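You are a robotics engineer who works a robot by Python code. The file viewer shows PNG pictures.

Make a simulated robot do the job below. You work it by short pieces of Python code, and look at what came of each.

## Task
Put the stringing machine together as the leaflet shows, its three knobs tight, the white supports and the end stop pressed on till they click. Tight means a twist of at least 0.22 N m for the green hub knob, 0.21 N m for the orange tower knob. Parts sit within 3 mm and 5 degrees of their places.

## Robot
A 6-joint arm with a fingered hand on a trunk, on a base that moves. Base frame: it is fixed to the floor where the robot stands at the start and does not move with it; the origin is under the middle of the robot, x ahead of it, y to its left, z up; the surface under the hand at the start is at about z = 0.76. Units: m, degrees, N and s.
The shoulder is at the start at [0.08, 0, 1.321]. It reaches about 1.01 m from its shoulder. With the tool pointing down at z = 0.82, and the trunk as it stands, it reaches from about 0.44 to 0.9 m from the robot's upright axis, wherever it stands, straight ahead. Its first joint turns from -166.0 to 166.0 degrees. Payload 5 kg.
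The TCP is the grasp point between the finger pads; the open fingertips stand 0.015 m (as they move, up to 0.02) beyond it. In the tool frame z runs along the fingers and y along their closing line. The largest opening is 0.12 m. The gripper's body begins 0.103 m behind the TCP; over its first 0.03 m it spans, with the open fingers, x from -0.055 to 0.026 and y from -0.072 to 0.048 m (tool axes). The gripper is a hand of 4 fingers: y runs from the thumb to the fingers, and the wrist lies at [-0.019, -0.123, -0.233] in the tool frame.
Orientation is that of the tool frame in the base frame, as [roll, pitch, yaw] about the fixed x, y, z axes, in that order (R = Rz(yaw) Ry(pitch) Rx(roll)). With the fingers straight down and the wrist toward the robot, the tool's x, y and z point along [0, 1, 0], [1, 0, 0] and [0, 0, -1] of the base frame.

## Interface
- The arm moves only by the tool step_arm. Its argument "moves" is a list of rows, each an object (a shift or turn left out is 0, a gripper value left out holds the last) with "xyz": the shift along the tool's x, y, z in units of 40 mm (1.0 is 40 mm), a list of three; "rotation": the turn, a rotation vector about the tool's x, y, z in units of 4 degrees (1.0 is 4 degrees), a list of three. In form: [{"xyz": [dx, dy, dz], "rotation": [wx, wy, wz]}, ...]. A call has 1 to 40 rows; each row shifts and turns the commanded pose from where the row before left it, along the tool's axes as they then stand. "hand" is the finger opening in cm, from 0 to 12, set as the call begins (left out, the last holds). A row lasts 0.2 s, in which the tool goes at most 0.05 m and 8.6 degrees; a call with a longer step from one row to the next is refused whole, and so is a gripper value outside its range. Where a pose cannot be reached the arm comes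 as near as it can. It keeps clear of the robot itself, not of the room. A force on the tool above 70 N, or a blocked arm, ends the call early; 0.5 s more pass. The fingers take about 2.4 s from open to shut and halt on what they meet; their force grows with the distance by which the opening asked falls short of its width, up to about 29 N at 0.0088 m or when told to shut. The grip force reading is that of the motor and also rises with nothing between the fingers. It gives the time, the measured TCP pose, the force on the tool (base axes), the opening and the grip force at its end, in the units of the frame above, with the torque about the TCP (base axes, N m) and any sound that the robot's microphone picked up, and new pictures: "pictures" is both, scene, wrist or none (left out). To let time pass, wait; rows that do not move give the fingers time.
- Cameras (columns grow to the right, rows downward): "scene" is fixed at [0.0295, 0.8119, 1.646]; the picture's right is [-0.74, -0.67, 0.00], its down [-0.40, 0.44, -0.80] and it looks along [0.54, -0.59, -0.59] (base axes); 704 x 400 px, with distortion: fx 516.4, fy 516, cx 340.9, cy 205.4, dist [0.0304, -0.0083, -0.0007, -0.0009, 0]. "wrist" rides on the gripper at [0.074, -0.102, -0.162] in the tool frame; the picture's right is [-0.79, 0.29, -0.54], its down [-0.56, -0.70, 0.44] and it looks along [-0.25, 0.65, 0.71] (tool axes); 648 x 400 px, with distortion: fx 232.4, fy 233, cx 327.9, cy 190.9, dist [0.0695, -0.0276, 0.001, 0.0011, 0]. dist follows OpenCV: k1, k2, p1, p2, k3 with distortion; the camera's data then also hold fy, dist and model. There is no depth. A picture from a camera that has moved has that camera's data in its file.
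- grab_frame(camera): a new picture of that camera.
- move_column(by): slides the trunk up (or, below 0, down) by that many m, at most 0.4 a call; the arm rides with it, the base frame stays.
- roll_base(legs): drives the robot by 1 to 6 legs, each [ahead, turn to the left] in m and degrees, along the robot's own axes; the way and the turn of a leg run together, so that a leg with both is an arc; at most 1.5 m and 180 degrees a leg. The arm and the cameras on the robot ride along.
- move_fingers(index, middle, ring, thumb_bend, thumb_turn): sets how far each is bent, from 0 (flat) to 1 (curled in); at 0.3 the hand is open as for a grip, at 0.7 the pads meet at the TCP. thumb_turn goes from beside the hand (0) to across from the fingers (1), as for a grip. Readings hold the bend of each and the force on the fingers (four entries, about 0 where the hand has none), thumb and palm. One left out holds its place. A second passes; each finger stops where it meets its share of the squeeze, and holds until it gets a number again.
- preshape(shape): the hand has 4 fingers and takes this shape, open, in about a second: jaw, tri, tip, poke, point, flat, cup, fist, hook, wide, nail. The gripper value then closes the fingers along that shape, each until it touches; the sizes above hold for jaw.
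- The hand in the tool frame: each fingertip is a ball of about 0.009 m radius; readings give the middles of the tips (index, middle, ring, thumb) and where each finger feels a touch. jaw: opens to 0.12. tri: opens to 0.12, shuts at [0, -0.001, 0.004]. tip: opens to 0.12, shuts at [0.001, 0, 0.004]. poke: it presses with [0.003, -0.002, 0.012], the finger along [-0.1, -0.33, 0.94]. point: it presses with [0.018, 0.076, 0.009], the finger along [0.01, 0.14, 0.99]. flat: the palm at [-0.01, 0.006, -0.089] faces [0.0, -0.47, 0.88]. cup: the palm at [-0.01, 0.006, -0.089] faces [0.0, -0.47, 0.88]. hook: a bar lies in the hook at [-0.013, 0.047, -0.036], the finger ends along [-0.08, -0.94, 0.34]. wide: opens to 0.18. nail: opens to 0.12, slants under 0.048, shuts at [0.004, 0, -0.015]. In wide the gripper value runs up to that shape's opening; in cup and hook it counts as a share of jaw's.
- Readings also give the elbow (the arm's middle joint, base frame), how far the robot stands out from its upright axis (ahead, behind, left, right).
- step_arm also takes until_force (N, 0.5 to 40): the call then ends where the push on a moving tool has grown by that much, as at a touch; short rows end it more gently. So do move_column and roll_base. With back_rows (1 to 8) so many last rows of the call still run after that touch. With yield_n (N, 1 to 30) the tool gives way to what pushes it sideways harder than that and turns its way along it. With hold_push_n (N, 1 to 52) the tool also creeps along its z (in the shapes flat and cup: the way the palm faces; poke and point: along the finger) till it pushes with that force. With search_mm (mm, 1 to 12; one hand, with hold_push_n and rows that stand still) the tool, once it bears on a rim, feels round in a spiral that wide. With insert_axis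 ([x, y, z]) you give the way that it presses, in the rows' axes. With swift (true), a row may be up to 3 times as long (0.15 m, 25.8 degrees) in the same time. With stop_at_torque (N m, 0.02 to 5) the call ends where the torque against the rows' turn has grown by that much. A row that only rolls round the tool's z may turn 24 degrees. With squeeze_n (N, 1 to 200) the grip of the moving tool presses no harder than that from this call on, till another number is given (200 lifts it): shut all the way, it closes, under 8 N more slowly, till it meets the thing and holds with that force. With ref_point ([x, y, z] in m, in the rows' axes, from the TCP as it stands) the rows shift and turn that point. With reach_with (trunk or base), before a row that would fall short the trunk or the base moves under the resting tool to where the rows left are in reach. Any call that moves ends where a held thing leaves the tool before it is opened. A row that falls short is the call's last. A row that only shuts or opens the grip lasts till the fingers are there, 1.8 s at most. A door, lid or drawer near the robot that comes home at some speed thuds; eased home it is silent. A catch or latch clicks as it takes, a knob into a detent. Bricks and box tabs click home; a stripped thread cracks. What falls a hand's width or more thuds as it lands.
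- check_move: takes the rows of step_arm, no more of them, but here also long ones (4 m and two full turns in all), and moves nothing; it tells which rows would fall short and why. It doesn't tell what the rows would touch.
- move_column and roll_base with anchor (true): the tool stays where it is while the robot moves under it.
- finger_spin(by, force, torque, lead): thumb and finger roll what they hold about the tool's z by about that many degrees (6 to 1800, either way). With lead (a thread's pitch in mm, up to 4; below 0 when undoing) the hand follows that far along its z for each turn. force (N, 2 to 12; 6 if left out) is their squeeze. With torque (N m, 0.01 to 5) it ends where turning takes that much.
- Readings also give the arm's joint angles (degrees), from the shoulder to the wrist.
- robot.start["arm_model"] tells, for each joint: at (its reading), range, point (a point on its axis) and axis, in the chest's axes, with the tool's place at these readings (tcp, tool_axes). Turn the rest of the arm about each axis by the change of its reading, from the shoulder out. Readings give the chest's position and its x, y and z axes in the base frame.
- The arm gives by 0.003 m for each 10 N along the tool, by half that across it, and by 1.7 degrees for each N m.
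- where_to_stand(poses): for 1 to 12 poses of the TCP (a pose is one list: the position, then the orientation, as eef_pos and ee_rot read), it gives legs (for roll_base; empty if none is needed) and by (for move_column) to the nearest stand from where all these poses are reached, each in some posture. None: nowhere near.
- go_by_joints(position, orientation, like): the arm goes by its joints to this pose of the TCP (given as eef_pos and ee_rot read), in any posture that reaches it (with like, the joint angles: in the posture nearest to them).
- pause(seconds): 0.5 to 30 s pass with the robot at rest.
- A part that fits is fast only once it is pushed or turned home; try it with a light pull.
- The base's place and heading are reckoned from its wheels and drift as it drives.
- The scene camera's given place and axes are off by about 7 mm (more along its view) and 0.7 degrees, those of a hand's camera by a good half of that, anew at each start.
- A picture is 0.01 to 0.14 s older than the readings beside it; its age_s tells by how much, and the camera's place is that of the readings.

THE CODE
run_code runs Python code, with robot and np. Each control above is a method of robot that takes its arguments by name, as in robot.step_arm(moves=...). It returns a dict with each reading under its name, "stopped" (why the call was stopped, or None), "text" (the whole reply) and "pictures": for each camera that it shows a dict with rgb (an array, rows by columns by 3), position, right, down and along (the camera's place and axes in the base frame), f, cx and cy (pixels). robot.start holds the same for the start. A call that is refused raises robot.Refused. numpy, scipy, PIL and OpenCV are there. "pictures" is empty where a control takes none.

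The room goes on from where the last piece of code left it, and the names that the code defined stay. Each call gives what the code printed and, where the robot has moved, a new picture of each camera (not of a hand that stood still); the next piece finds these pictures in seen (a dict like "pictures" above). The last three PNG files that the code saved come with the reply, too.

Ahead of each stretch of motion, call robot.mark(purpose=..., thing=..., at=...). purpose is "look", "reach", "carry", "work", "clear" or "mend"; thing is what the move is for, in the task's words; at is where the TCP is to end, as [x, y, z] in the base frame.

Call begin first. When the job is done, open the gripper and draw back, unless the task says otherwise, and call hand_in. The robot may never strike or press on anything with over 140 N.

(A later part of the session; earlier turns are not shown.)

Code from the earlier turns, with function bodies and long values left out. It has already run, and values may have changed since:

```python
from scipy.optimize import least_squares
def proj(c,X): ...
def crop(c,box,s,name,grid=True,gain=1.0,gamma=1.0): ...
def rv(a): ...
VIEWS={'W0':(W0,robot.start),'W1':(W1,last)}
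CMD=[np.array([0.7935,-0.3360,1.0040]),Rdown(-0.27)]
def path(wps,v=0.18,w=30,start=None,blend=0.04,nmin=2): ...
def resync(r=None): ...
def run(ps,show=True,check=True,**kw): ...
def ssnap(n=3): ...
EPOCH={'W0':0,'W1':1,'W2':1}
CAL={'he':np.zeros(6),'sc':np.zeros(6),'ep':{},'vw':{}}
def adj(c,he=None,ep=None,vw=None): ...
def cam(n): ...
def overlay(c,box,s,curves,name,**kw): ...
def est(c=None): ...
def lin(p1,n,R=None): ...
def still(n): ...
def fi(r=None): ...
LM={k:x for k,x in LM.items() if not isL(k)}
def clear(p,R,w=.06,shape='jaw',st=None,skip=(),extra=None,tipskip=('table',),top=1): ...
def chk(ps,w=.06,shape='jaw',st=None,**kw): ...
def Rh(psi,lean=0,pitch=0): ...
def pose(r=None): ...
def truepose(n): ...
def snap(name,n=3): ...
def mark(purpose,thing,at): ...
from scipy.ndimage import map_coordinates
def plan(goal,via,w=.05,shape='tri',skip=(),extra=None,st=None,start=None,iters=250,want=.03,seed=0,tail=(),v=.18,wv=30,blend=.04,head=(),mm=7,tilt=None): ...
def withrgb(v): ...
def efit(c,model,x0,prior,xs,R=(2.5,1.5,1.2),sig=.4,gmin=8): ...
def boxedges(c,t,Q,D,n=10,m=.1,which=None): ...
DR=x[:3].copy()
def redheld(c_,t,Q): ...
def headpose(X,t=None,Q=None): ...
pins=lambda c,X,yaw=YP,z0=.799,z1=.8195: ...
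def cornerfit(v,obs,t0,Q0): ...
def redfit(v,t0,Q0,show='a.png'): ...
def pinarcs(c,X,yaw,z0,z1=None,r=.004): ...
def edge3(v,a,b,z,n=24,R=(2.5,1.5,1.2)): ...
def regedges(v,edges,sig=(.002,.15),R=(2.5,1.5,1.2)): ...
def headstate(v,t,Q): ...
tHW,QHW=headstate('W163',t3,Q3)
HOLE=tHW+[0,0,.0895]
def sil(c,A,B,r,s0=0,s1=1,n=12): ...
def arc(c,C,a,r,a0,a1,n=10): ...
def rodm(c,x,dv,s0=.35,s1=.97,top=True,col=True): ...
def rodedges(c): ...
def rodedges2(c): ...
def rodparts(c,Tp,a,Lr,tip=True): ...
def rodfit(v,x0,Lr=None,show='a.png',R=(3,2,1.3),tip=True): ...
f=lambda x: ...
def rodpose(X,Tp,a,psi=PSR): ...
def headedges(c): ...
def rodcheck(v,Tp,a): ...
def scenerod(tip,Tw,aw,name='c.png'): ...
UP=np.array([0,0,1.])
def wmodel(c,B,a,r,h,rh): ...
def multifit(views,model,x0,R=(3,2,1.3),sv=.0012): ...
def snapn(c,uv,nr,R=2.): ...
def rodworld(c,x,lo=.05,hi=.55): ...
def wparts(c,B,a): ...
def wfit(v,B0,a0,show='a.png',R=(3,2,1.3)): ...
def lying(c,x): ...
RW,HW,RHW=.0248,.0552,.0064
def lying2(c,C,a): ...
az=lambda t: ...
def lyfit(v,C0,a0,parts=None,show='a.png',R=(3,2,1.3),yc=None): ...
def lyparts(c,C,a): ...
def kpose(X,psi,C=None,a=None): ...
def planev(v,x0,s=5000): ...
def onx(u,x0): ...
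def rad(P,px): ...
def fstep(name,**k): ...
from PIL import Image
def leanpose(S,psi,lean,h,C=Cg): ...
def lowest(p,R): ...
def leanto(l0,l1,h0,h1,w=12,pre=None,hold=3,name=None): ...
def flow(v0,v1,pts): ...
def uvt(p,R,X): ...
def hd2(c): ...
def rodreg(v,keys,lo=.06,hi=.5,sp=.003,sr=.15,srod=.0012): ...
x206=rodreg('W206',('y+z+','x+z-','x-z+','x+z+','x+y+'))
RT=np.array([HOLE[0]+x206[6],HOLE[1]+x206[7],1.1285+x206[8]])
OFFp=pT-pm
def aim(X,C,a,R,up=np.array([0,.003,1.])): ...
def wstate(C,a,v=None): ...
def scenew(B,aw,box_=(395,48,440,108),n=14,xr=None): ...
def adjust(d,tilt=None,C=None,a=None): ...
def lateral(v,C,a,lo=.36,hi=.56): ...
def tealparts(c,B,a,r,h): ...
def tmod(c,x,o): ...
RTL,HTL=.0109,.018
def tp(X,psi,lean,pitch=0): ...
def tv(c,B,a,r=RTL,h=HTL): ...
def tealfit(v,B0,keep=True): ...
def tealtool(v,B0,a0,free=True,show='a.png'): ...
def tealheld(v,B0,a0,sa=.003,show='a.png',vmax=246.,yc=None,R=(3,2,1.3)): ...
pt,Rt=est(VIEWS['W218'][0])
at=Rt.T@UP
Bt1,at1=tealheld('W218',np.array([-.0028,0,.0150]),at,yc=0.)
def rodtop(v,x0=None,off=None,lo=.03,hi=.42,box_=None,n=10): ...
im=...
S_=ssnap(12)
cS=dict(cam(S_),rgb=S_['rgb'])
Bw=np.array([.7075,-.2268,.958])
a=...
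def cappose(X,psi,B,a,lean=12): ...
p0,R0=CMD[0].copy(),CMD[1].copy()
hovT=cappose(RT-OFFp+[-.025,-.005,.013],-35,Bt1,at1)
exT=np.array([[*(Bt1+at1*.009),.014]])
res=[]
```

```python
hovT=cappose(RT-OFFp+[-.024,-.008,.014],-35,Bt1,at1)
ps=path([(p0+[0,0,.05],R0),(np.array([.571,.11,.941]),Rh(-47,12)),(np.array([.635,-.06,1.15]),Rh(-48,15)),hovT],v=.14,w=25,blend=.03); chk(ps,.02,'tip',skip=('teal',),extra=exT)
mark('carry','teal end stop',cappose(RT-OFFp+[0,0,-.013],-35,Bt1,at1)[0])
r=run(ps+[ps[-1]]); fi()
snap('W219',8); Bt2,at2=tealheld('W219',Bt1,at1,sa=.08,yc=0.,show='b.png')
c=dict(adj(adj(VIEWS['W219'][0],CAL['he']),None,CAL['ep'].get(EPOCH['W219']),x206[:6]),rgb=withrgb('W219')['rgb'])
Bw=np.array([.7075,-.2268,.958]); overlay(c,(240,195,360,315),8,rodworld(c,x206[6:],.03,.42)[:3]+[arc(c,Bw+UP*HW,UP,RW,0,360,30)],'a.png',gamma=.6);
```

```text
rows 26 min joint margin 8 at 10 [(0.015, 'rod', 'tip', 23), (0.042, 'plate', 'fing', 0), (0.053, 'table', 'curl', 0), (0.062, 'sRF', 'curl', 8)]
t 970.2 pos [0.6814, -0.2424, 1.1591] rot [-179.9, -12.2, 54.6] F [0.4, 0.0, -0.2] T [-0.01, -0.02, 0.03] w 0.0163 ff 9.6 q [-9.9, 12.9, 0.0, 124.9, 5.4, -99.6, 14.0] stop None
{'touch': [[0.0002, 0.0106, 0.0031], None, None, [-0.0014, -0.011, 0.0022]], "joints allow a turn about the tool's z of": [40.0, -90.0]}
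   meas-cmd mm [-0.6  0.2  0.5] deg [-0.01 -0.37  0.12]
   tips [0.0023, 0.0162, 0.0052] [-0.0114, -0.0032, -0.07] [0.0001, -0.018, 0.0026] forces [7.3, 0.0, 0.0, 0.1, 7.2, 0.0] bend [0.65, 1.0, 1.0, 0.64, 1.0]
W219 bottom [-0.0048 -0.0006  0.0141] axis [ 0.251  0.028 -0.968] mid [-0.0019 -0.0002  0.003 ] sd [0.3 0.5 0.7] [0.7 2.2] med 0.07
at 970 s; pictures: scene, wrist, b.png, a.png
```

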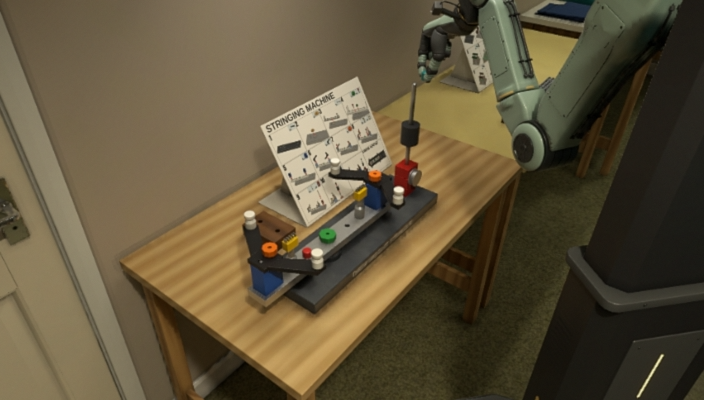

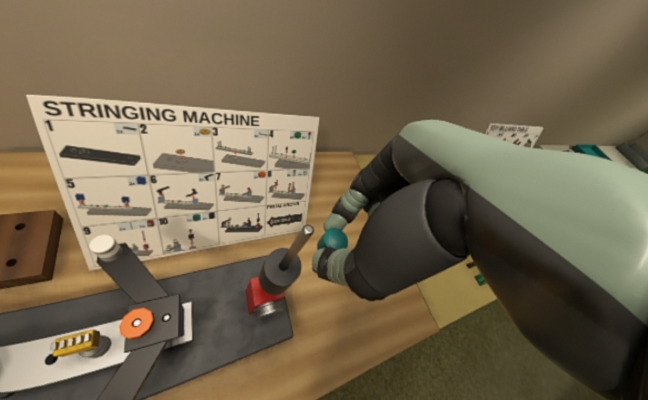

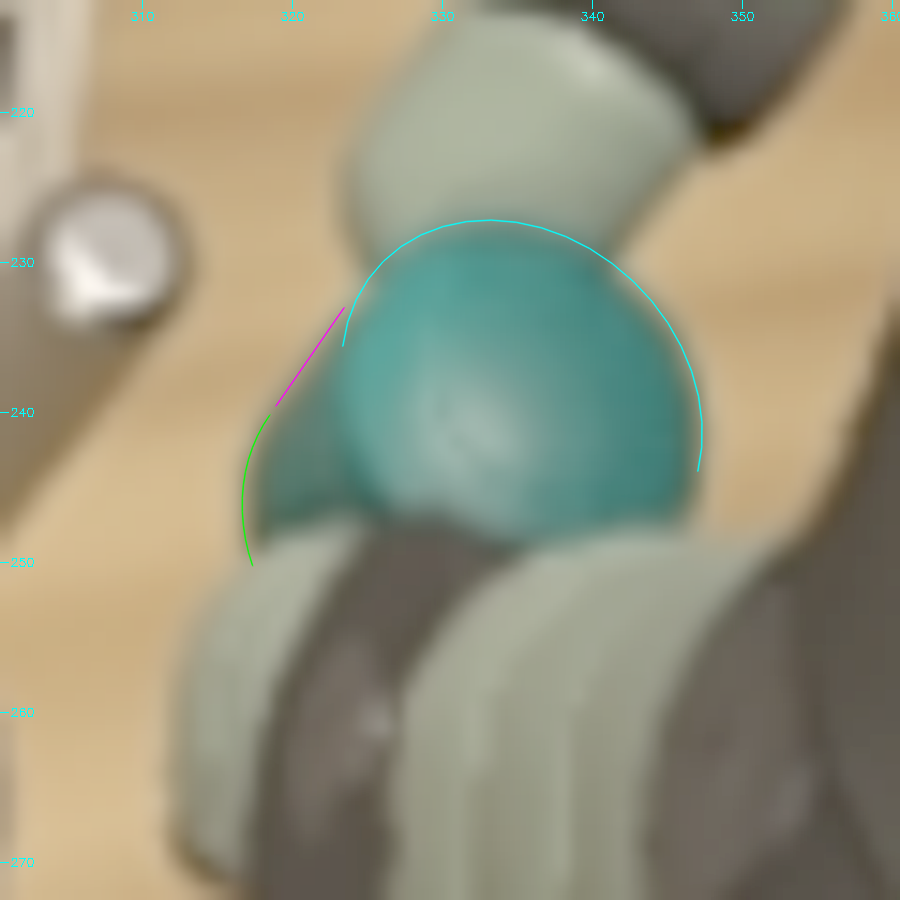

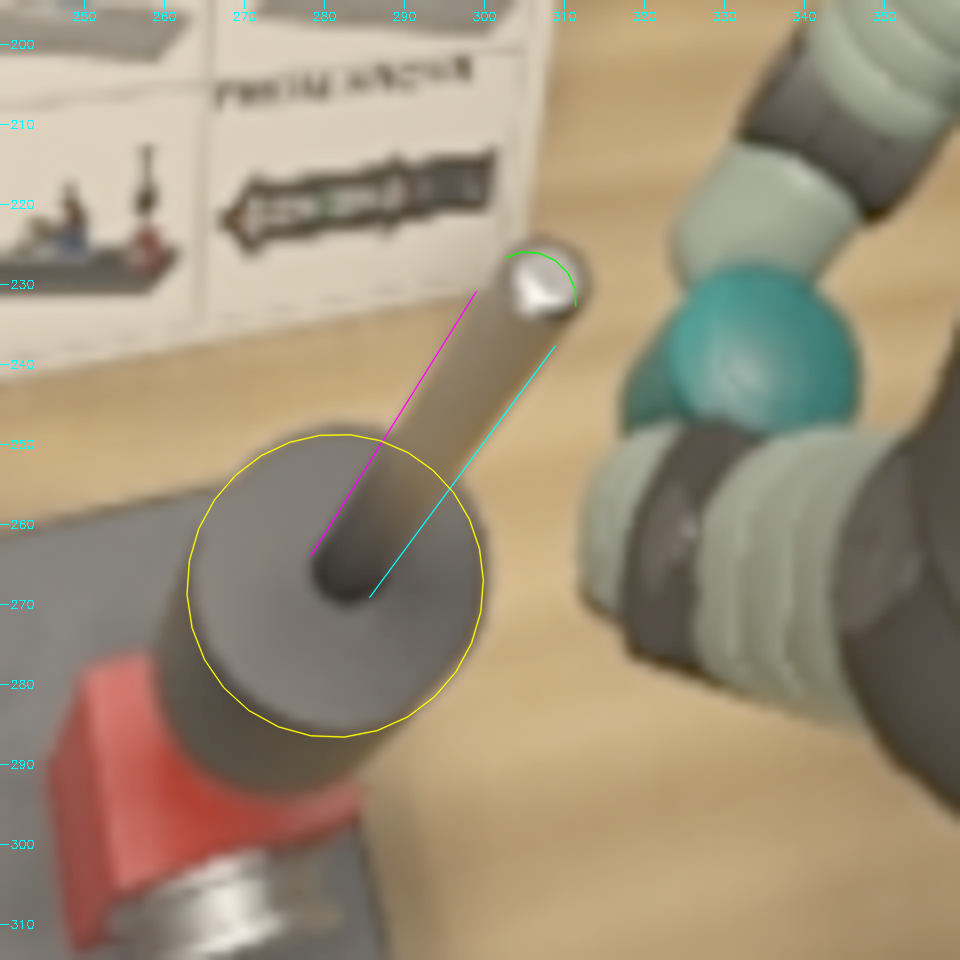

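```python
v='W219'; base=adj(VIEWS[v][0],CAL['he']); e_=CAL['ep'].get(EPOCH[v]); rgb=withrgb(v)['rgb']
mk=lambda x:dict(adj(base,None,e_,x[:6]),rgb=rgb)
E0=boxedges(mk(x206),tHW,QHW,DR,n=12,m=.08)
for k,e in E0.items(): print(k,proj(mk(x206),e[[0,-1]]).round(0).tolist())
print(LM.keys() if hasattr(LM,'keys') else LM)
```

```text
y-z- [[250.0, 315.0], [273.0, 308.0]]
y-z+ [[256.0, 307.0], [282.0, 299.0]]
y+z+ [[252.0, 280.0], [277.0, 273.0]]
x-z- [[247.0, 314.0], [245.0, 294.0]]
x-z+ [[253.0, 306.0], [250.0, 282.0]]
x+z+ [[284.0, 296.0], [279.0, 274.0]]
x-y- [[248.0, 315.0], [253.0, 309.0]]
x-y+ [[245.0, 291.0], [249.0, 281.0]]
x+y- [[275.0, 306.0], [283.0, 299.0]]
dict_keys(['armh1', 'armpin', 'baseBR', 'basecorner', 'hubfoot', 'leafBL', 'leafBR', 'leafTR', 'or1', 'pinA', 'pinB', 'redhole', 'rodfoot', 'socket', 'wB', 'w_r', 'washer', 'aLh1', 'aLh2', 'aLp1', 'aLp2', 'barp1', 'barp2', 'blkBL', 'blkFL', 'blkFR', 'blueLt1', 'hubtip', 'leafTL', 'or2', 'L0', 'L1', 'L10', 'L11', 'L12', 'L13', 'L14', 'L15', 'L16', 'L17', 'L18', 'L19', 'L2', 'L20', 'L21', 'L22', 'L23', 'L24', 'L25', 'L26', 'L27', 'L28', 'L29', 'L3', 'L30', 'L31', 'L32', 'L33', 'L34', 'L35', 'L36', 'L37', 'L38', 'L39', 'L4', 'L40', 'L41', 'L42', 'L43', 'L44', 'L45', 'L46', 'L47', 'L48', 'L49', 'L5', 'L50', 'L51', 'L52', 'L53', 'L54', 'L55', 'L56', 'L57', 'L58', 'L59', 'L6', 'L7', 'L8', 'L9', 'baseBL', 'baseFL', 'rodtop', 'green', 'bLh1', 'bLh2', 'blueLb1', 'blueLb2', 'blueLt2', 'blueLt3', 'blueLt4', 'lock', 'wBL', 'bHoleR', 'gTop', 'sRtop', 'iRfoot', 'oRfoot', 'bcFR', 'bRh1', 'bRh2', 'wtop', 'iLfoot', 'oLfoot', 'bcFL', 'sLtop', 'twLt', 'twLb', 'twLb2', 'twLb3', 'twLh', 'bcBL', '_b', '_b2', '_b3', '_cB', '_cF', '_g', '_t', '_pt', '_tFL', '_tBL', '_aC', '_aT', '_wF', '_teal', '_tab', '_pl', '_tFR', '_sR', '_hole',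 '_aB', '_aI', '_lock', '_bc', '_kn', '_op', '_tF', '_tB', '_pc', '_twr', '_eF', '_lbl', '_e1', '_e2', '_hb', '_h2', '_bk', '_ltl', '_hb2', 'tabFL', 'tealT', 'lockT', '_e3', '_sLB', '_cl', 'rf_c1', 'rf_c2', 'rf_pin'])
at 970 s; pictures: none, as the robot has not moved
```

```python
H=[E0['y-z+'],E0['y+z+'][:3],E0['x-z-'],E0['x-z+'],E0['x-y+'],E0['x-y-']]
def mod(c,x):
    Tp=np.array([HOLE[0]+x[6],HOLE[1]+x[7],1.1285+x[8]]); a=Tp-(HOLE-[0,0,.012]); a/=np.linalg.norm(a); Wt=Tp-a*(Tp[2]-1.0134-x[9])
    return rodworld(c,x[6:9],.03,.3)[:2]+[arc(c,Tp-a*.0016,a,.0059,100,260,9),arc(c,Wt,a,RW,95,165,8),arc(c,Wt,a,RW,195,265,8),arc(c,Wt,a,RW,-60,60,10)]+H
x=np.r_[x206[:6],.0004,.0009,0,0]; xp=x.copy(); xp[:6]*=.7
for R_ in (3,2,1.3):
    c=mk(x); U=[proj(c,k) for k in mod(c,x)]; N=[]
    for u_ in U: tg=np.gradient(u_,axis=0); n_=np.c_[tg[:,1],-tg[:,0]]; N.append(n_/np.linalg.norm(n_,axis=1)[:,None])
    U,N=np.vstack(U),np.vstack(N); d,gg=snapn(c,U,N,R_); E=U+d[:,None]*N; w=(gg>5)*1.
    f=lambda x:np.r_[w*((proj(mk(x),np.vstack(mod(mk(x),x)))-E)*N).sum(1)/.4,(x-xp)/np.r_[.002,.002,.001,[np.radians(.15)]*3,.001,.001,.0007,.001]]
    s=least_squares(f,x,loss='soft_l1',x_scale=.001); x=s.x
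x219=x.copy(); CAL['vw'][v]=x[:6]; print((x[:3]*1e3).round(1),np.degrees(x[3:6]).round(2),(x[6:]*1e3).round(1),'med %.2f'%(np.median(abs(s.fun[:-10]))*.4))
overlay(mk(x),(235,210,330,325),9,mod(mk(x),x),'a.png',gamma=.6)
pT,RTr=truepose(v); pm,Rm=est(VIEWS[v][0]); RT2=np.array([HOLE[0]+x[6],HOLE[1]+x[7],1.1285+x[8]]); print('true',pT,'est',pm,'meas',pose()[0],'cmd',CMD[0],'rod in tool',RTr.T@(RT2-pT))
Bc=pT+RTr@Bt2; ac=RTr@at2; print('cap bottom',Bc,ac,'-rod',(Bc-RT2)*1e3)
S_=ssnap(14); cS=dict(cam(S_),rgb=S_['rgb'])
a=overlay(cS,(405,58,440,98),20,rodworld(cS,x[6:9],.02,.2)[:3]+tealparts(cS,Bc,ac,RTL,HTL),None,gamma=.7); Image.fromarray(np.hstack([a,crop(cS,(405,58,440,98),20,None,gamma=.7)])).save('c.png')
```

```text
[ 0.4  4.  -1. ] [-0.2   0.06 -0.06] [-1.1  1.5 -0.8  0.9] med 0.16
true [ 0.6827 -0.2335  1.1593] est [ 0.6825 -0.2366  1.1597] meas [ 0.6824 -0.2363  1.1591] cmd [ 0.683  -0.2365  1.1586] rod in tool [0.013  0.015  0.0351]
cap bottom [ 0.6812 -0.2346  1.1445] [0.0482 0.0193 0.9987] -rod [-25.1995  -8.9076  16.8296]
at 970 s; pictures: a.png, c.png
```

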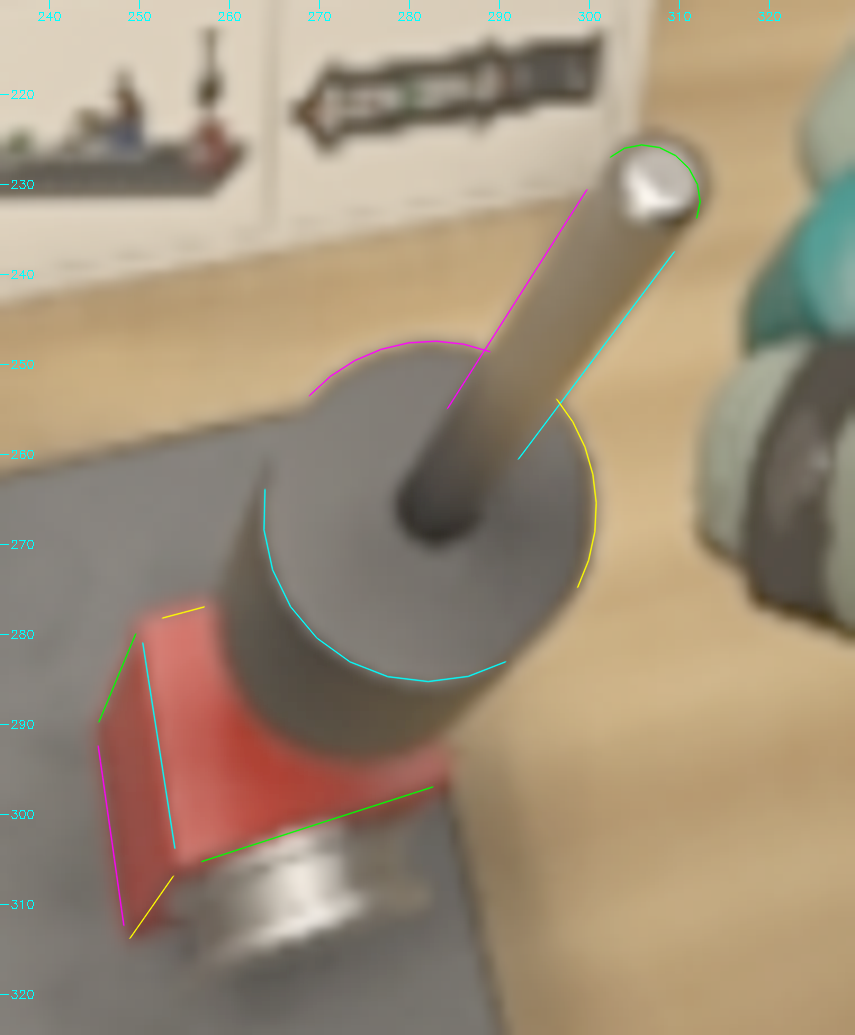

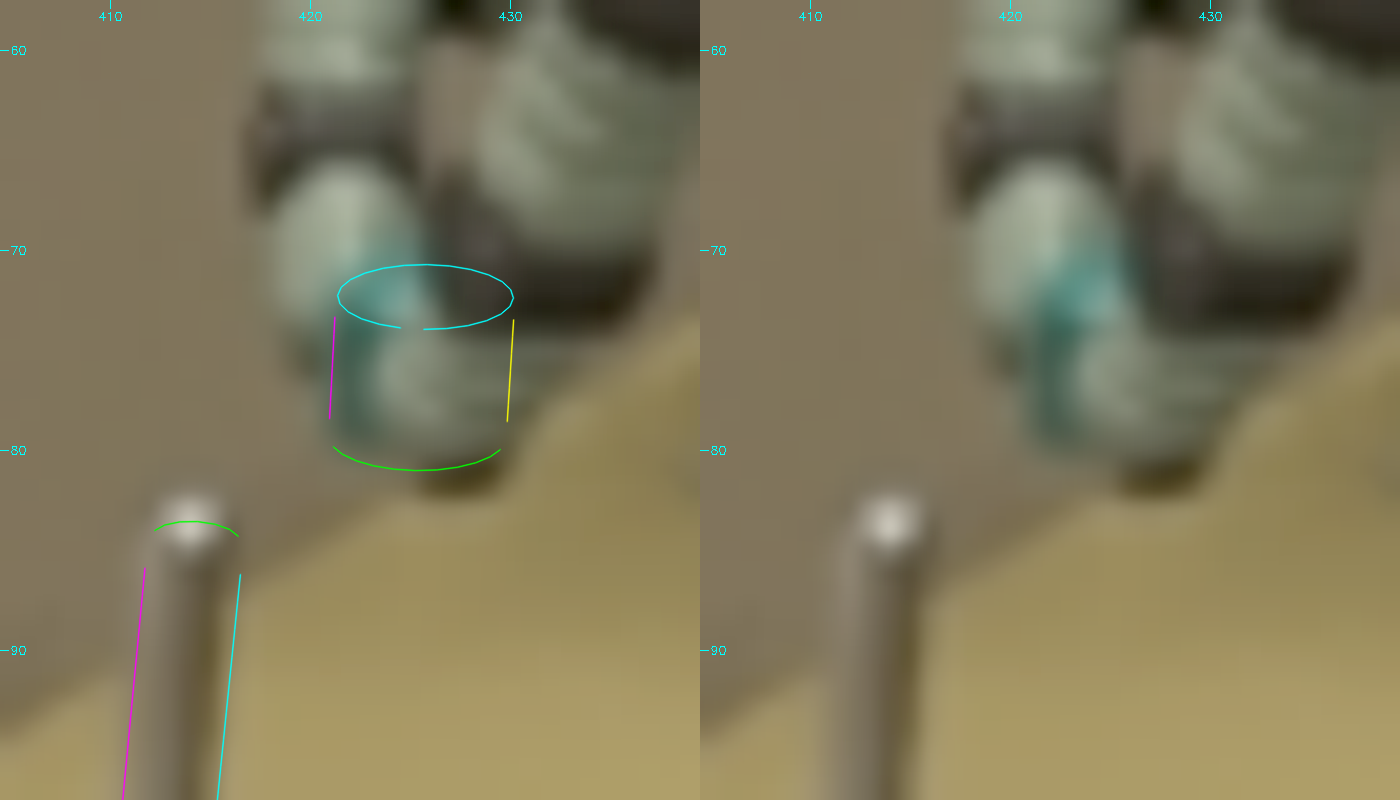

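```python
c=mk(x219); g_=rgb.astype(float); chroma=g_[...,0]-g_[...,2]
# outer outline of the rod's top by the colour change to the table
cen=np.array([307.7,229.7]); pts=[]
for ang in np.radians(np.arange(-95,31,15)):
    rr=np.arange(3,9,.1); P=cen+rr[:,None]*[np.cos(ang),np.sin(ang)]; gy=map_coordinates(g_.mean(2),[P[:,1],P[:,0]],order=3); i0=np.argmin(gy[:40]); dg=np.gradient(gy); i=i0+np.argmax(dg[i0:]); pts.append(P[i])
pts=np.array(pts); print(pts.round(1).tolist())
def rodtip(x):
    Tp=np.array([HOLE[0]+x[6],HOLE[1]+x[7],1.1285+x[8]]); th=np.radians(np.arange(0,360,6)); out=[]
    for ph in np.radians([0,20,40,60,80]):
        r_=.004+.002*np.cos(ph); out.append(np.c_[Tp[0]+r_*np.cos(th),Tp[1]+r_*np.sin(th),np.full(len(th),Tp[2]-.002+.002*np.sin(ph))])
    return np.vstack(out)
D=(pts-cen)/np.linalg.norm(pts-cen,axis=1)[:,None]
mod2=lambda c,x:[m for i,m in enumerate(mod(c,x)) if i!=2]
x=x219.copy()
for R_ in (2,1.3):
    c=mk(x); U=[proj(c,k) for k in mod2(c,x)]; N=[]
    for u_ in U: tg=np.gradient(u_,axis=0); n_=np.c_[tg[:,1],-tg[:,0]]; N.append(n_/np.linalg.norm(n_,axis=1)[:,None])
    U,N=np.vstack(U),np.vstack(N); d,gg=snapn(c,U,N,R_); E=U+d[:,None]*N; w=(gg>5)*1.
    f=lambda x:np.r_[w*((proj(mk(x),np.vstack(mod2(mk(x),x)))-E)*N).sum(1)/.4,((proj(mk(x),rodtip(x))@D.T).max(0)-(pts*D).sum(1)+.25)/.4,(x-xp)/np.r_[.002,.002,.001,[np.radians(.15)]*3,.001,.001,.0007,.001]]
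    s=least_squares(f,x,loss='soft_l1',x_scale=.001); x=s.x
x219=x.copy(); CAL['vw'][v]=x[:6]; print((x[:3]*1e3).round(1),np.degrees(x[3:6]).round(2),(x[6:]*1e3).round(1),'tip res',(s.fun[-19:-10]*.4).round(1))
overlay(mk(x),(290,215,325,250),24,mod(mk(x),x)[:2]+[rodtip(x)[:60],rodtip(x)[-60:]],'a.png',gamma=.6)
pT,RTr=truepose(v); RT2=np.array([HOLE[0]+x[6],HOLE[1]+x[7],1.1285+x[8]]); Bc=pT+RTr@Bt2; print('true',pT,'rod',RT2,'cap bottom - rod',(Bc-RT2)*1e3,RTr@at2)
```

```text
[[307.2, 223.7], [308.7, 224.2], [310.1, 224.5], [311.4, 225.3], [312.5, 226.4], [313.2, 227.7], [313.7, 229.2], [313.7, 230.8], [313.0, 232.2]]
[ 0.5  4.  -1.9] [-0.21  0.04 -0.05] [-0.4  0.8  0.3 -0.6] tip res [ 0.   0.2 -0.  -0.1 -0.1 -0.1 -0.1 -0.1  0.3]
true [ 0.6828 -0.2336  1.1584] rod [ 0.7072 -0.2264  1.1288] cap bottom - rod [-25.8315  -8.2824  14.8275] [0.048  0.0195 0.9987]
at 970 s; pictures: a.png
```

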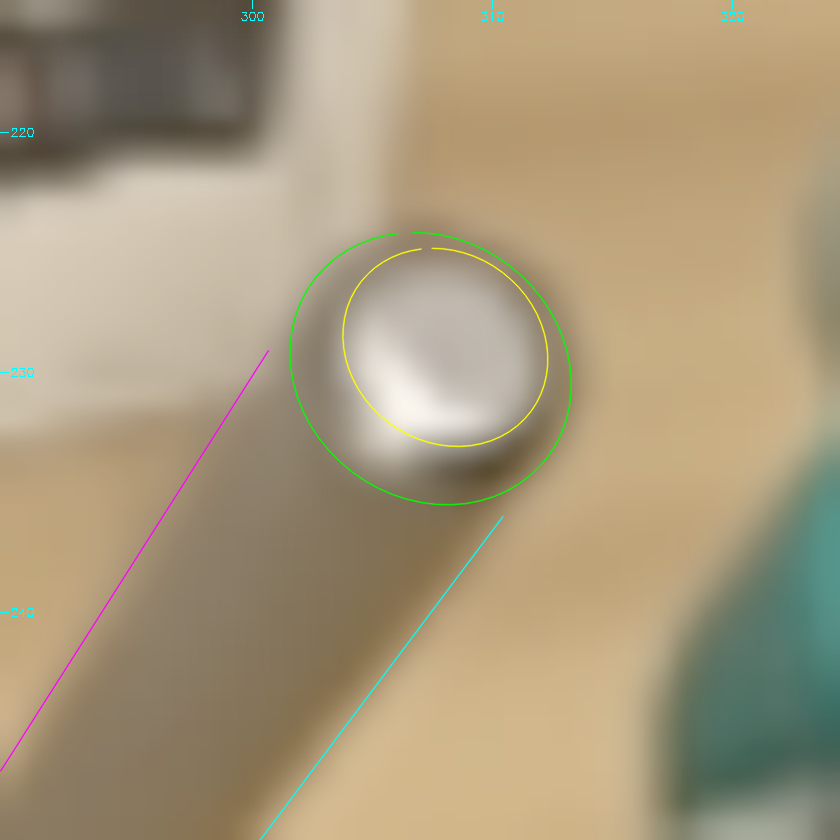

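```python
pm,Rm=est(VIEWS['W219'][0]); OFFp=pT-pm; OFFR=RTr@Rm.T; RT=RT2.copy()
acap=at2.copy(); acap[1]=.008; acap/=np.linalg.norm(acap); Mc=Bt2+at2*.0115; Bcap=Mc-acap*.0115
def capstate(B,a,v=None):
    pm,Rm=pose() if v is None else est(VIEWS[v][0]); p,R=pm+OFFp,OFFR@Rm; d=p+R@B-RT; print('cap mouth - rod top',(d*1e3).round(1),'axis',(R@a).round(3)); return d,R@a
def capadj(d,tilt,B):
    Bc=CMD[0]+CMD[1]@B; R=rv(np.array(tilt,float))@CMD[1]; return Bc+np.array(d)-R@B,R
d,aw=capstate(Bcap,acap,'W219'); tl=np.cross(aw,UP)
p1,R1=capadj(np.array([0,0,.004])-d,tl,Bcap)
ps=path([(p1+[-.004,-.001,.006],R1),(p1,R1)],v=.04,w=10,blend=.006)
r=run(ps+[ps[-1]]); fi()
snap('W220',8); Bt3,at3=tealheld('W220',Bt2,at2,sa=.05,yc=0.,show=None)
acap=at3.copy(); acap[1]=.4*acap[1]; acap/=np.linalg.norm(acap); Bcap=Bt3+at3*.0115-acap*.0115
capstate(Bcap,acap); d,aw=capstate(Bcap,acap,'W220')
def reg2(v,xr):
    base=adj(VIEWS[v][0],CAL['he']); e_=CAL['ep'].get(EPOCH[v]); rgb=withrgb(v)['rgb']; mk=lambda x:dict(adj(base,None,e_,x[:6]),rgb=rgb)
    def md(c):
        Tp=np.array([HOLE[0]+xr[6],HOLE[1]+xr[7],1.1285+xr[8]]); a=Tp-(HOLE-[0,0,.012]); a/=np.linalg.norm(a); Wt=Tp-a*(Tp[2]-1.0134-xr[9])
        return rodworld(c,xr[6:9],.14,.36)[:2]+[arc(c,Wt,a,RW,95,165,8),arc(c,Wt,a,RW,-60,60,10)]+H
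    x=xr[:6].copy()
    for R_ in (3,2,1.3):
        c=mk(x); M=md(c); U=[proj(c,k) for k in M]; N=[]
        for u_ in U: tg=np.gradient(u_,axis=0); n_=np.c_[tg[:,1],-tg[:,0]]; N.append(n_/np.linalg.norm(n_,axis=1)[:,None])
        U,N,X=np.vstack(U),np.vstack(N),np.vstack(M); d,gg=snapn(c,U,N,R_); E=U+d[:,None]*N; w=(gg>5)*(U[:,0]<309)
        f=lambda x:np.r_[w*((proj(mk(x),X)-E)*N).sum(1)/.4,(x-xr[:6])/np.r_[.001,.001,.001,[np.radians(.08)]*3]]
        s=least_squares(f,x,loss='soft_l1',x_scale=.001); x=s.x
    CAL['vw'][v]=x; overlay(mk(x),(255,215,355,340),8,md(mk(x)),'a.png',gamma=.6); print(v,((x-xr[:6])[:3]*1e3).round(1),'med %.2f'%(np.median(abs(s.fun[:-6][w>0]))*.4)); return truepose(v)
p_,R_=reg2('W220',x219); print('by picture',((p_+R_@Bcap-RT)*1e3).round(1))
```

```text
cap mouth - rod top [-25.6  -8.4  14.8] axis [0.031 0.031 0.999]
t 971.9 pos [0.7061, -0.235, 1.1484] rot [179.7, -14.5, 54.8] F [0.4, 0.4, 0.6] T [0.0, 0.0, 0.0] w 0.0162 ff 9.2 q [-11.3, 13.5, 0.0, 120.8, 6.2, -95.2, 16.0] stop None
{'touch': [[0.0005, 0.0103, 0.0032], None, None, [-0.0015, -0.0114, 0.0023]], "joints allow a turn about the tool's z of": [50.0, -100.0]}
   meas-cmd mm [-1.1 -0.1  0.5] deg [-0.13 -0.21  0.22]
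   tips [0.0023, 0.0162, 0.0052] [-0.0114, -0.0032, -0.07] [0.0001, -0.018, 0.0026] forces [7.4, 0.0, 0.1, 0.0, 7.2, 0.1] bend [0.65, 1.0, 1.0, 0.65, 1.0]
W220 bottom [-0.0051 -0.0007  0.014 ] axis [ 0.251  0.043 -0.967] mid [-0.0023 -0.0002  0.0029] sd [0.3 0.4 0.6] [0.7 2.1] med 0.10
cap mouth - rod top [-0.9 -0.3  3.5] axis [ 0.011 -0.003  1.   ]
cap mouth - rod top [-0.8 -0.3  2.6] axis [ 0.013 -0.003  1.   ]
W220 [ 0.9 -1.5  0.1] med 0.17
by picture [ 0.6 -1.5  1.8]
at 972 s; pictures: scene, wrist, a.png
```

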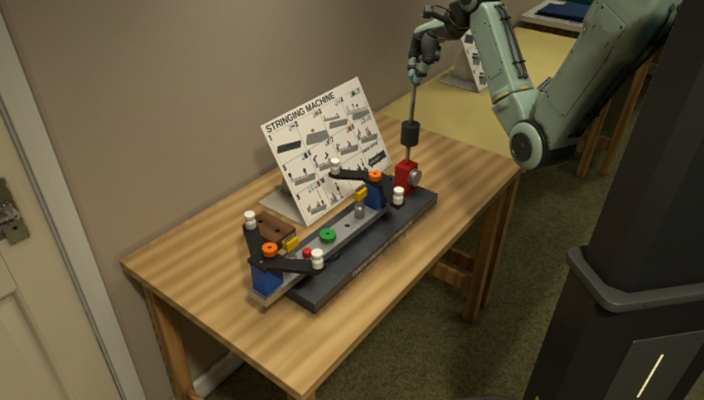

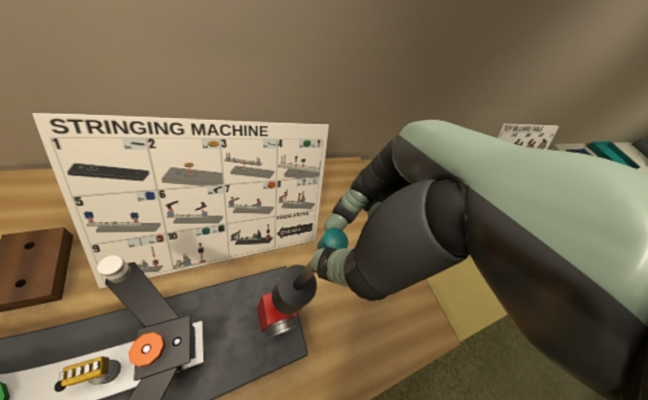

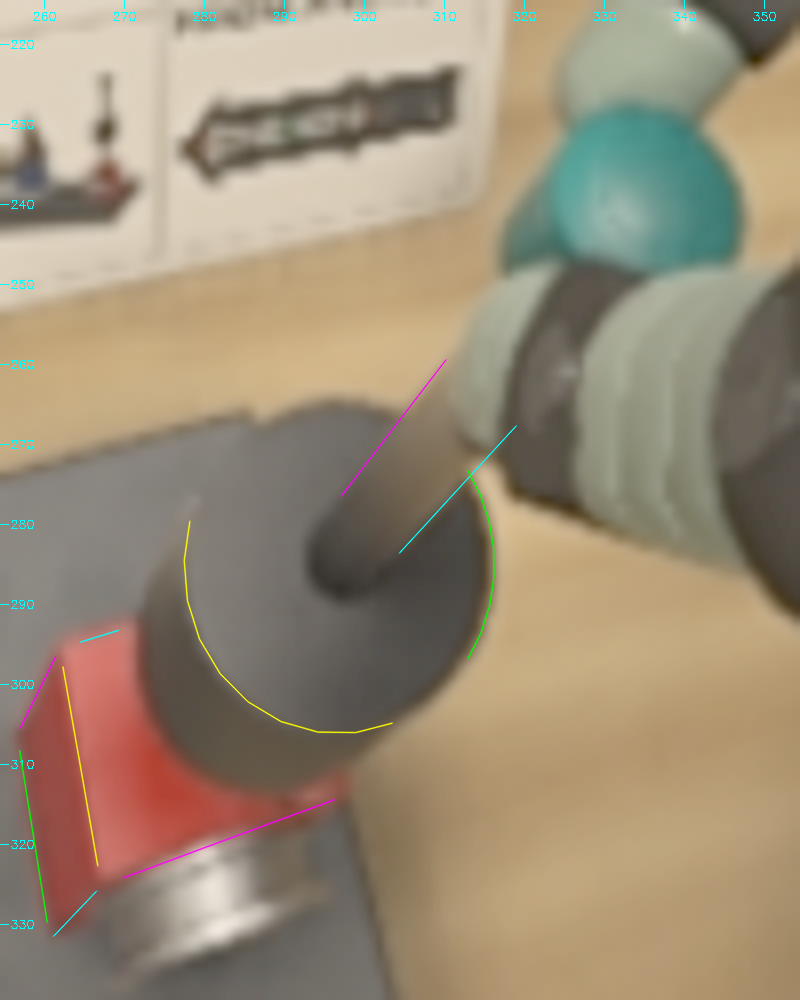

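```python
pa=CMD[0]+[.0001,.0007,-.001]; pb=pa+[0,0,-.017]; R1=CMD[1].copy()
r=run(lin(pa,1)+[(pa+(pb-pa)*k/14,R1) for k in range(1,15)],until_force=5); fi(); print(r.get('heard'))
snap('W221',8); Bt4,at4=tealheld('W221',Bt3,at3,sa=.05,yc=0.,show='b.png'); capstate(Bt4,at4,'W221'); capstate(Bcap,acap,'W221')
S_=ssnap(12); cS=dict(cam(S_),rgb=S_['rgb']); crop(cS,(398,62,433,102),20,'c.png',gamma=.7);
```

```text
t 975.4 pos [0.7061, -0.2346, 1.1312] rot [179.6, -14.5, 54.8] F [-0.1, 0.2, 3.4] T [-0.03, -0.02, -0.04] w 0.0168 ff 15.5 q [-11.5, 11.9, 0.0, 119.6, 6.1, -92.3, 15.9] stop None
{'touch': [[0.0, 0.01, 0.0035], None, None, [-0.0009, -0.0111, 0.0018]], "joints allow a turn about the tool's z of": [50.0, -100.0]}
   meas-cmd mm [-1.2 -0.4  1.3] deg [-0.19 -0.29  0.19]
   tips [0.0019, 0.0155, 0.0036] [-0.0114, -0.0032, -0.07] [0.0001, -0.018, 0.0026] forces [8.5, 0.0, 0.0, 0.1, 8.5, 0.0] bend [0.65, 1.0, 1.0, 0.65, 1.0]
None
W221 bottom [-0.0053 -0.0006  0.0133] axis [ 0.267  0.041 -0.963] mid [-0.0022 -0.0002  0.0022] sd [0.3 0.4 0.6] [0.7 2. ] med 0.12
cap mouth - rod top [ -1.   -0.2 -13.2] axis [ 0.039 -0.001  0.999]
cap mouth - rod top [ -0.6  -0.1 -13.9] axis [ 0.01  -0.001  1.   ]
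at 975 s; pictures: scene, wrist, b.png, c.png
```

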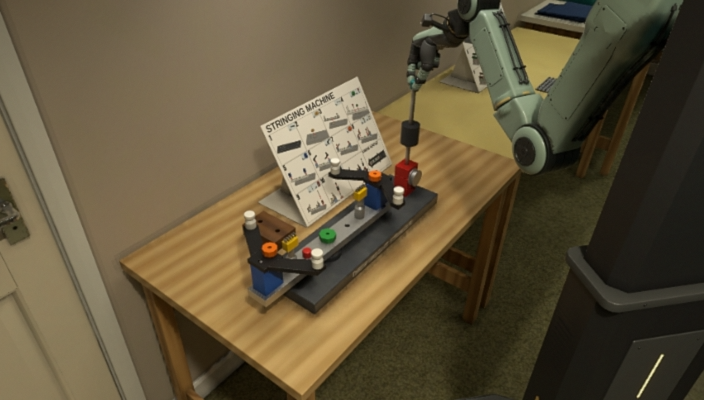

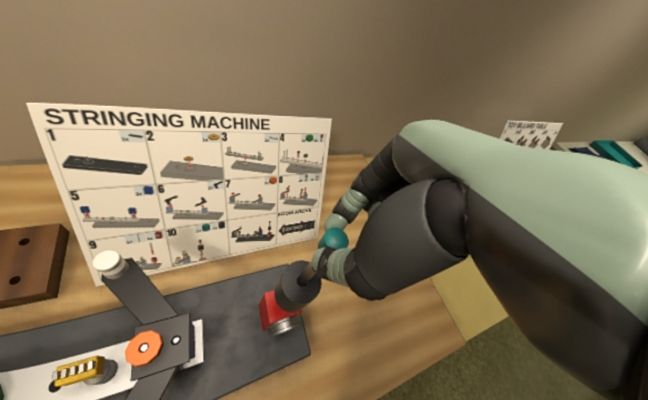

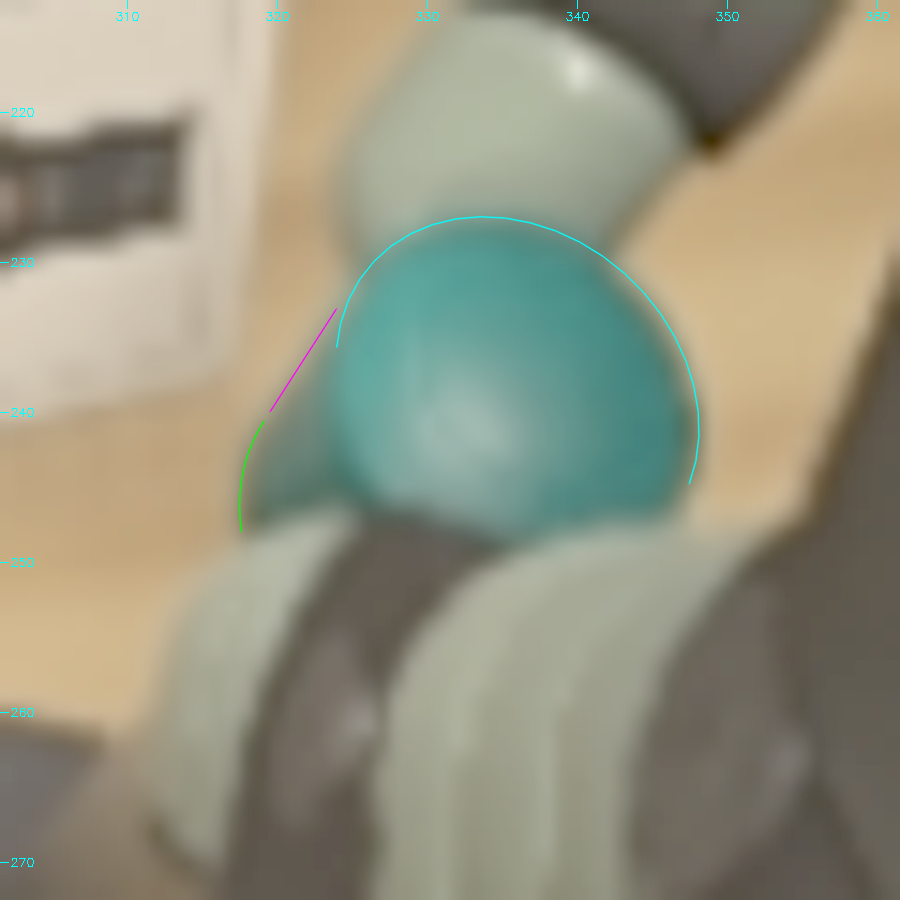

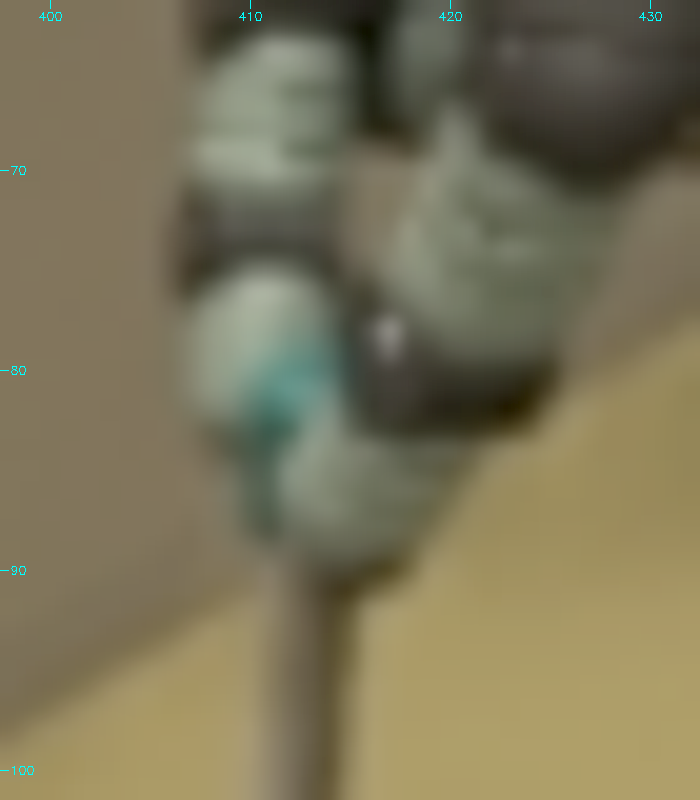

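```python
mark('work','teal end stop',CMD[0]+[0,0,-.003])
r=run(still(2)+lin(CMD[0]+[.0003,0,-.008],8),until_force=12,hand=0,squeeze_n=22); fi(); print(r['text'])
snap('W222',8); Bt5,at5=tealheld('W222',Bt4,at4,sa=.05,yc=0.,show='b.png'); capstate(Bt5,at5,'W222');
```

```text
t 978.3 pos [0.708, -0.2319, 1.1203] rot [179.7, -14.5, 54.8] F [0.1, 1.4, -0.7] T [-0.03, -0.01, -0.03] w 0.0086 ff 21.9 q [-11.7, 11.2, 0.0, 118.7, 5.9, -90.7, 15.9] stop stopped in row 10: the held thing left the tool; the commanded pose is now the measured one
{"joints allow a turn about the tool's z of": [50.0, -100.0], 'heard': 'snap', 'stopped in row 10': 'the held thing left the tool; the commanded pose is now the measured one'}
   tips [0.0032, 0.0082, 0.0025] [-0.0106, -0.0041, -0.0567] [0.0013, -0.0094, 0.0026] forces [0.0, 0.0, 0.1, 0.0, 0.1, 0.0] bend [0.71, 0.94, 0.96, 0.68, 1.0]
t: 978.3
eef_pos: [0.708, -0.2319, 1.1203]
ee_rot: [179.7, -14.5, 54.8]
wrist_force: [0.1, 1.4, -0.7]
wrist_torque: [-0.03, -0.01, -0.03]
width: 0.0086
finger_force: 21.9
shape: tip
bend: [0.71, 0.94, 0.96, 0.68, 1.0]
finger forces: [0.0, 0.0, 0.1, 0.0, 0.1, 0.0]
fingertips: [[0.0032, 0.0082, 0.0025], [-0.0106, -0.0041, -0.0567], [-0.0333, -0.0082, -0.0672], [0.0013, -0.0094, 0.0026]]
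joint angles: [-11.7, 11.2, 0.0, 118.7, 5.9, -90.7, 15.9]
elbow: [0.3082, -0.0984, 1.1527]
joints allow a turn about the tool's z of: [50.0, -100.0]
trunk travel left (down, up): [-0.824, 0.016]
robot x, y, heading: [0.1351, 0.0046, -38.3]
stands out: [0.647, 0.296, 0.338, 0.338]
chest position: [0.1403, 0.0054, 1.5454]
chest axes: [[0.7864, -0.6177, -0.0001], [0.6177, 0.7864, -0.0003], [0.0003, 0.0001, 1.0]]
heard: snap
stopped in row 10: the held thing left the tool; the commanded pose is now the measured one
W222 bottom [-0.0057 -0.0008  0.0149] axis [ 0.342 -0.077 -0.936] mid [-0.0018 -0.0016  0.0041] sd [0.7 1.1 1.7] [1.  3.7] med 0.41
cap mouth - rod top [  0.8   2.4 -25.2] axis [-0.009  0.131  0.991]
at 978 s; pictures: scene, wrist, b.png
```

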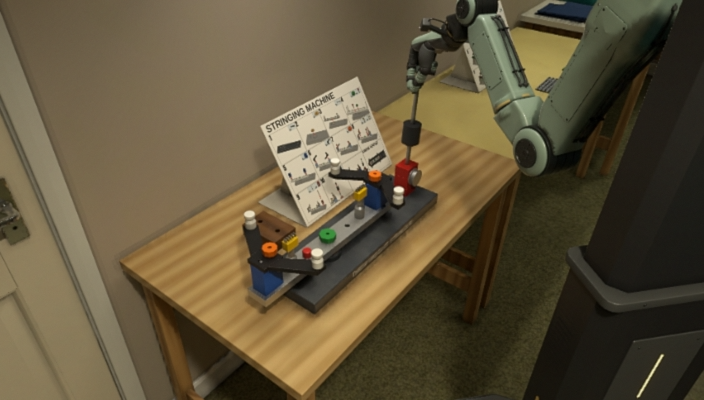

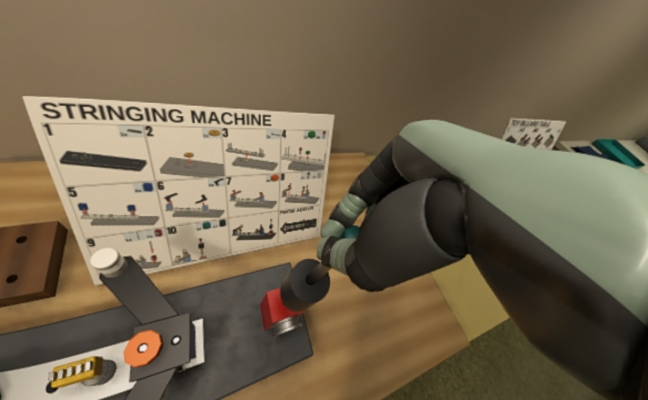

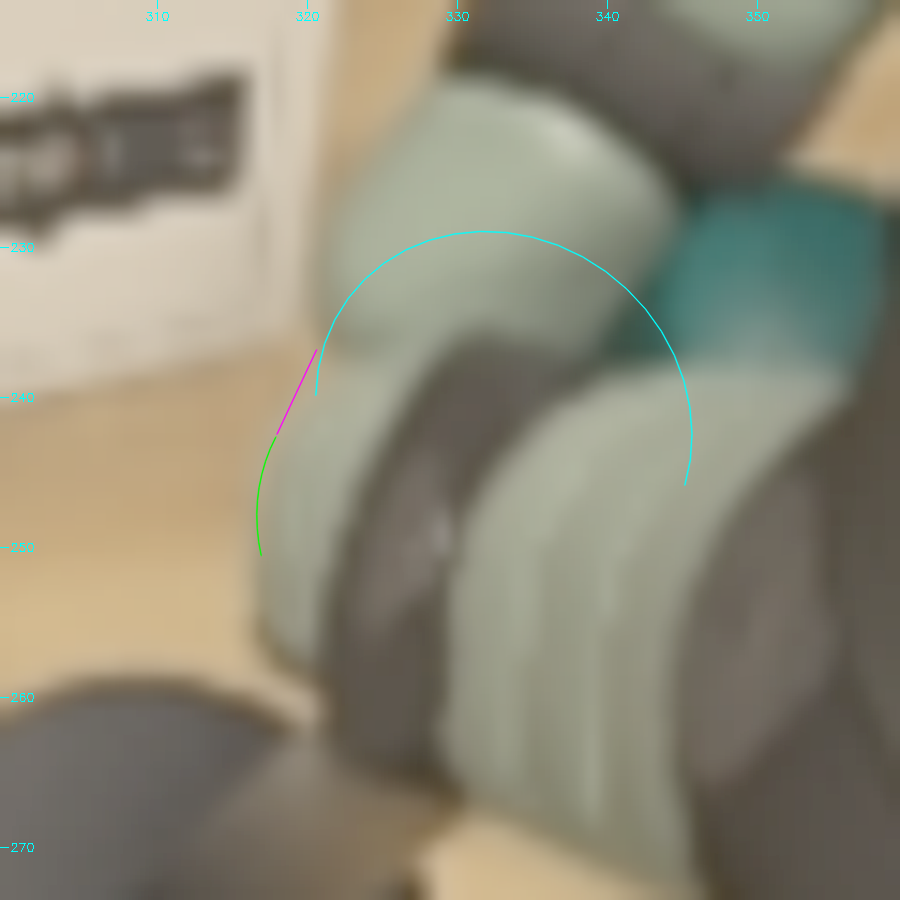

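```python
S_=ssnap(14); cS=dict(cam(S_),rgb=S_['rgb']); Bw=np.array([.7075,-.2268,.958])
a=overlay(cS,(385,65,440,205),7,rodworld(cS,x206[6:],.02,.45)[:3]+sil(cS,Bw,Bw+UP*HW,RW,0,1,5)+list(boxedges(cS,tHW,QHW,DR,m=0).values()),None,gamma=.7); Image.fromarray(np.hstack([a,crop(cS,(385,65,440,205),7,None,gamma=.7)])).save('c.png')
c=dict(adj(adj(VIEWS['W222'][0],CAL['he']),None,CAL['ep'].get(EPOCH['W222']),CAL['vw']['W220']),rgb=withrgb('W222')['rgb'])
overlay(c,(250,205,375,345),7,rodworld(c,x219[6:9],.03,.42)[:3]+[arc(c,Bw+UP*HW,UP,RW,0,360,30)]+list(boxedges(c,tHW,QHW,DR,m=0).values()),'a.png',gamma=.6);
```

```text
at 978 s; pictures: c.png, a.png
```

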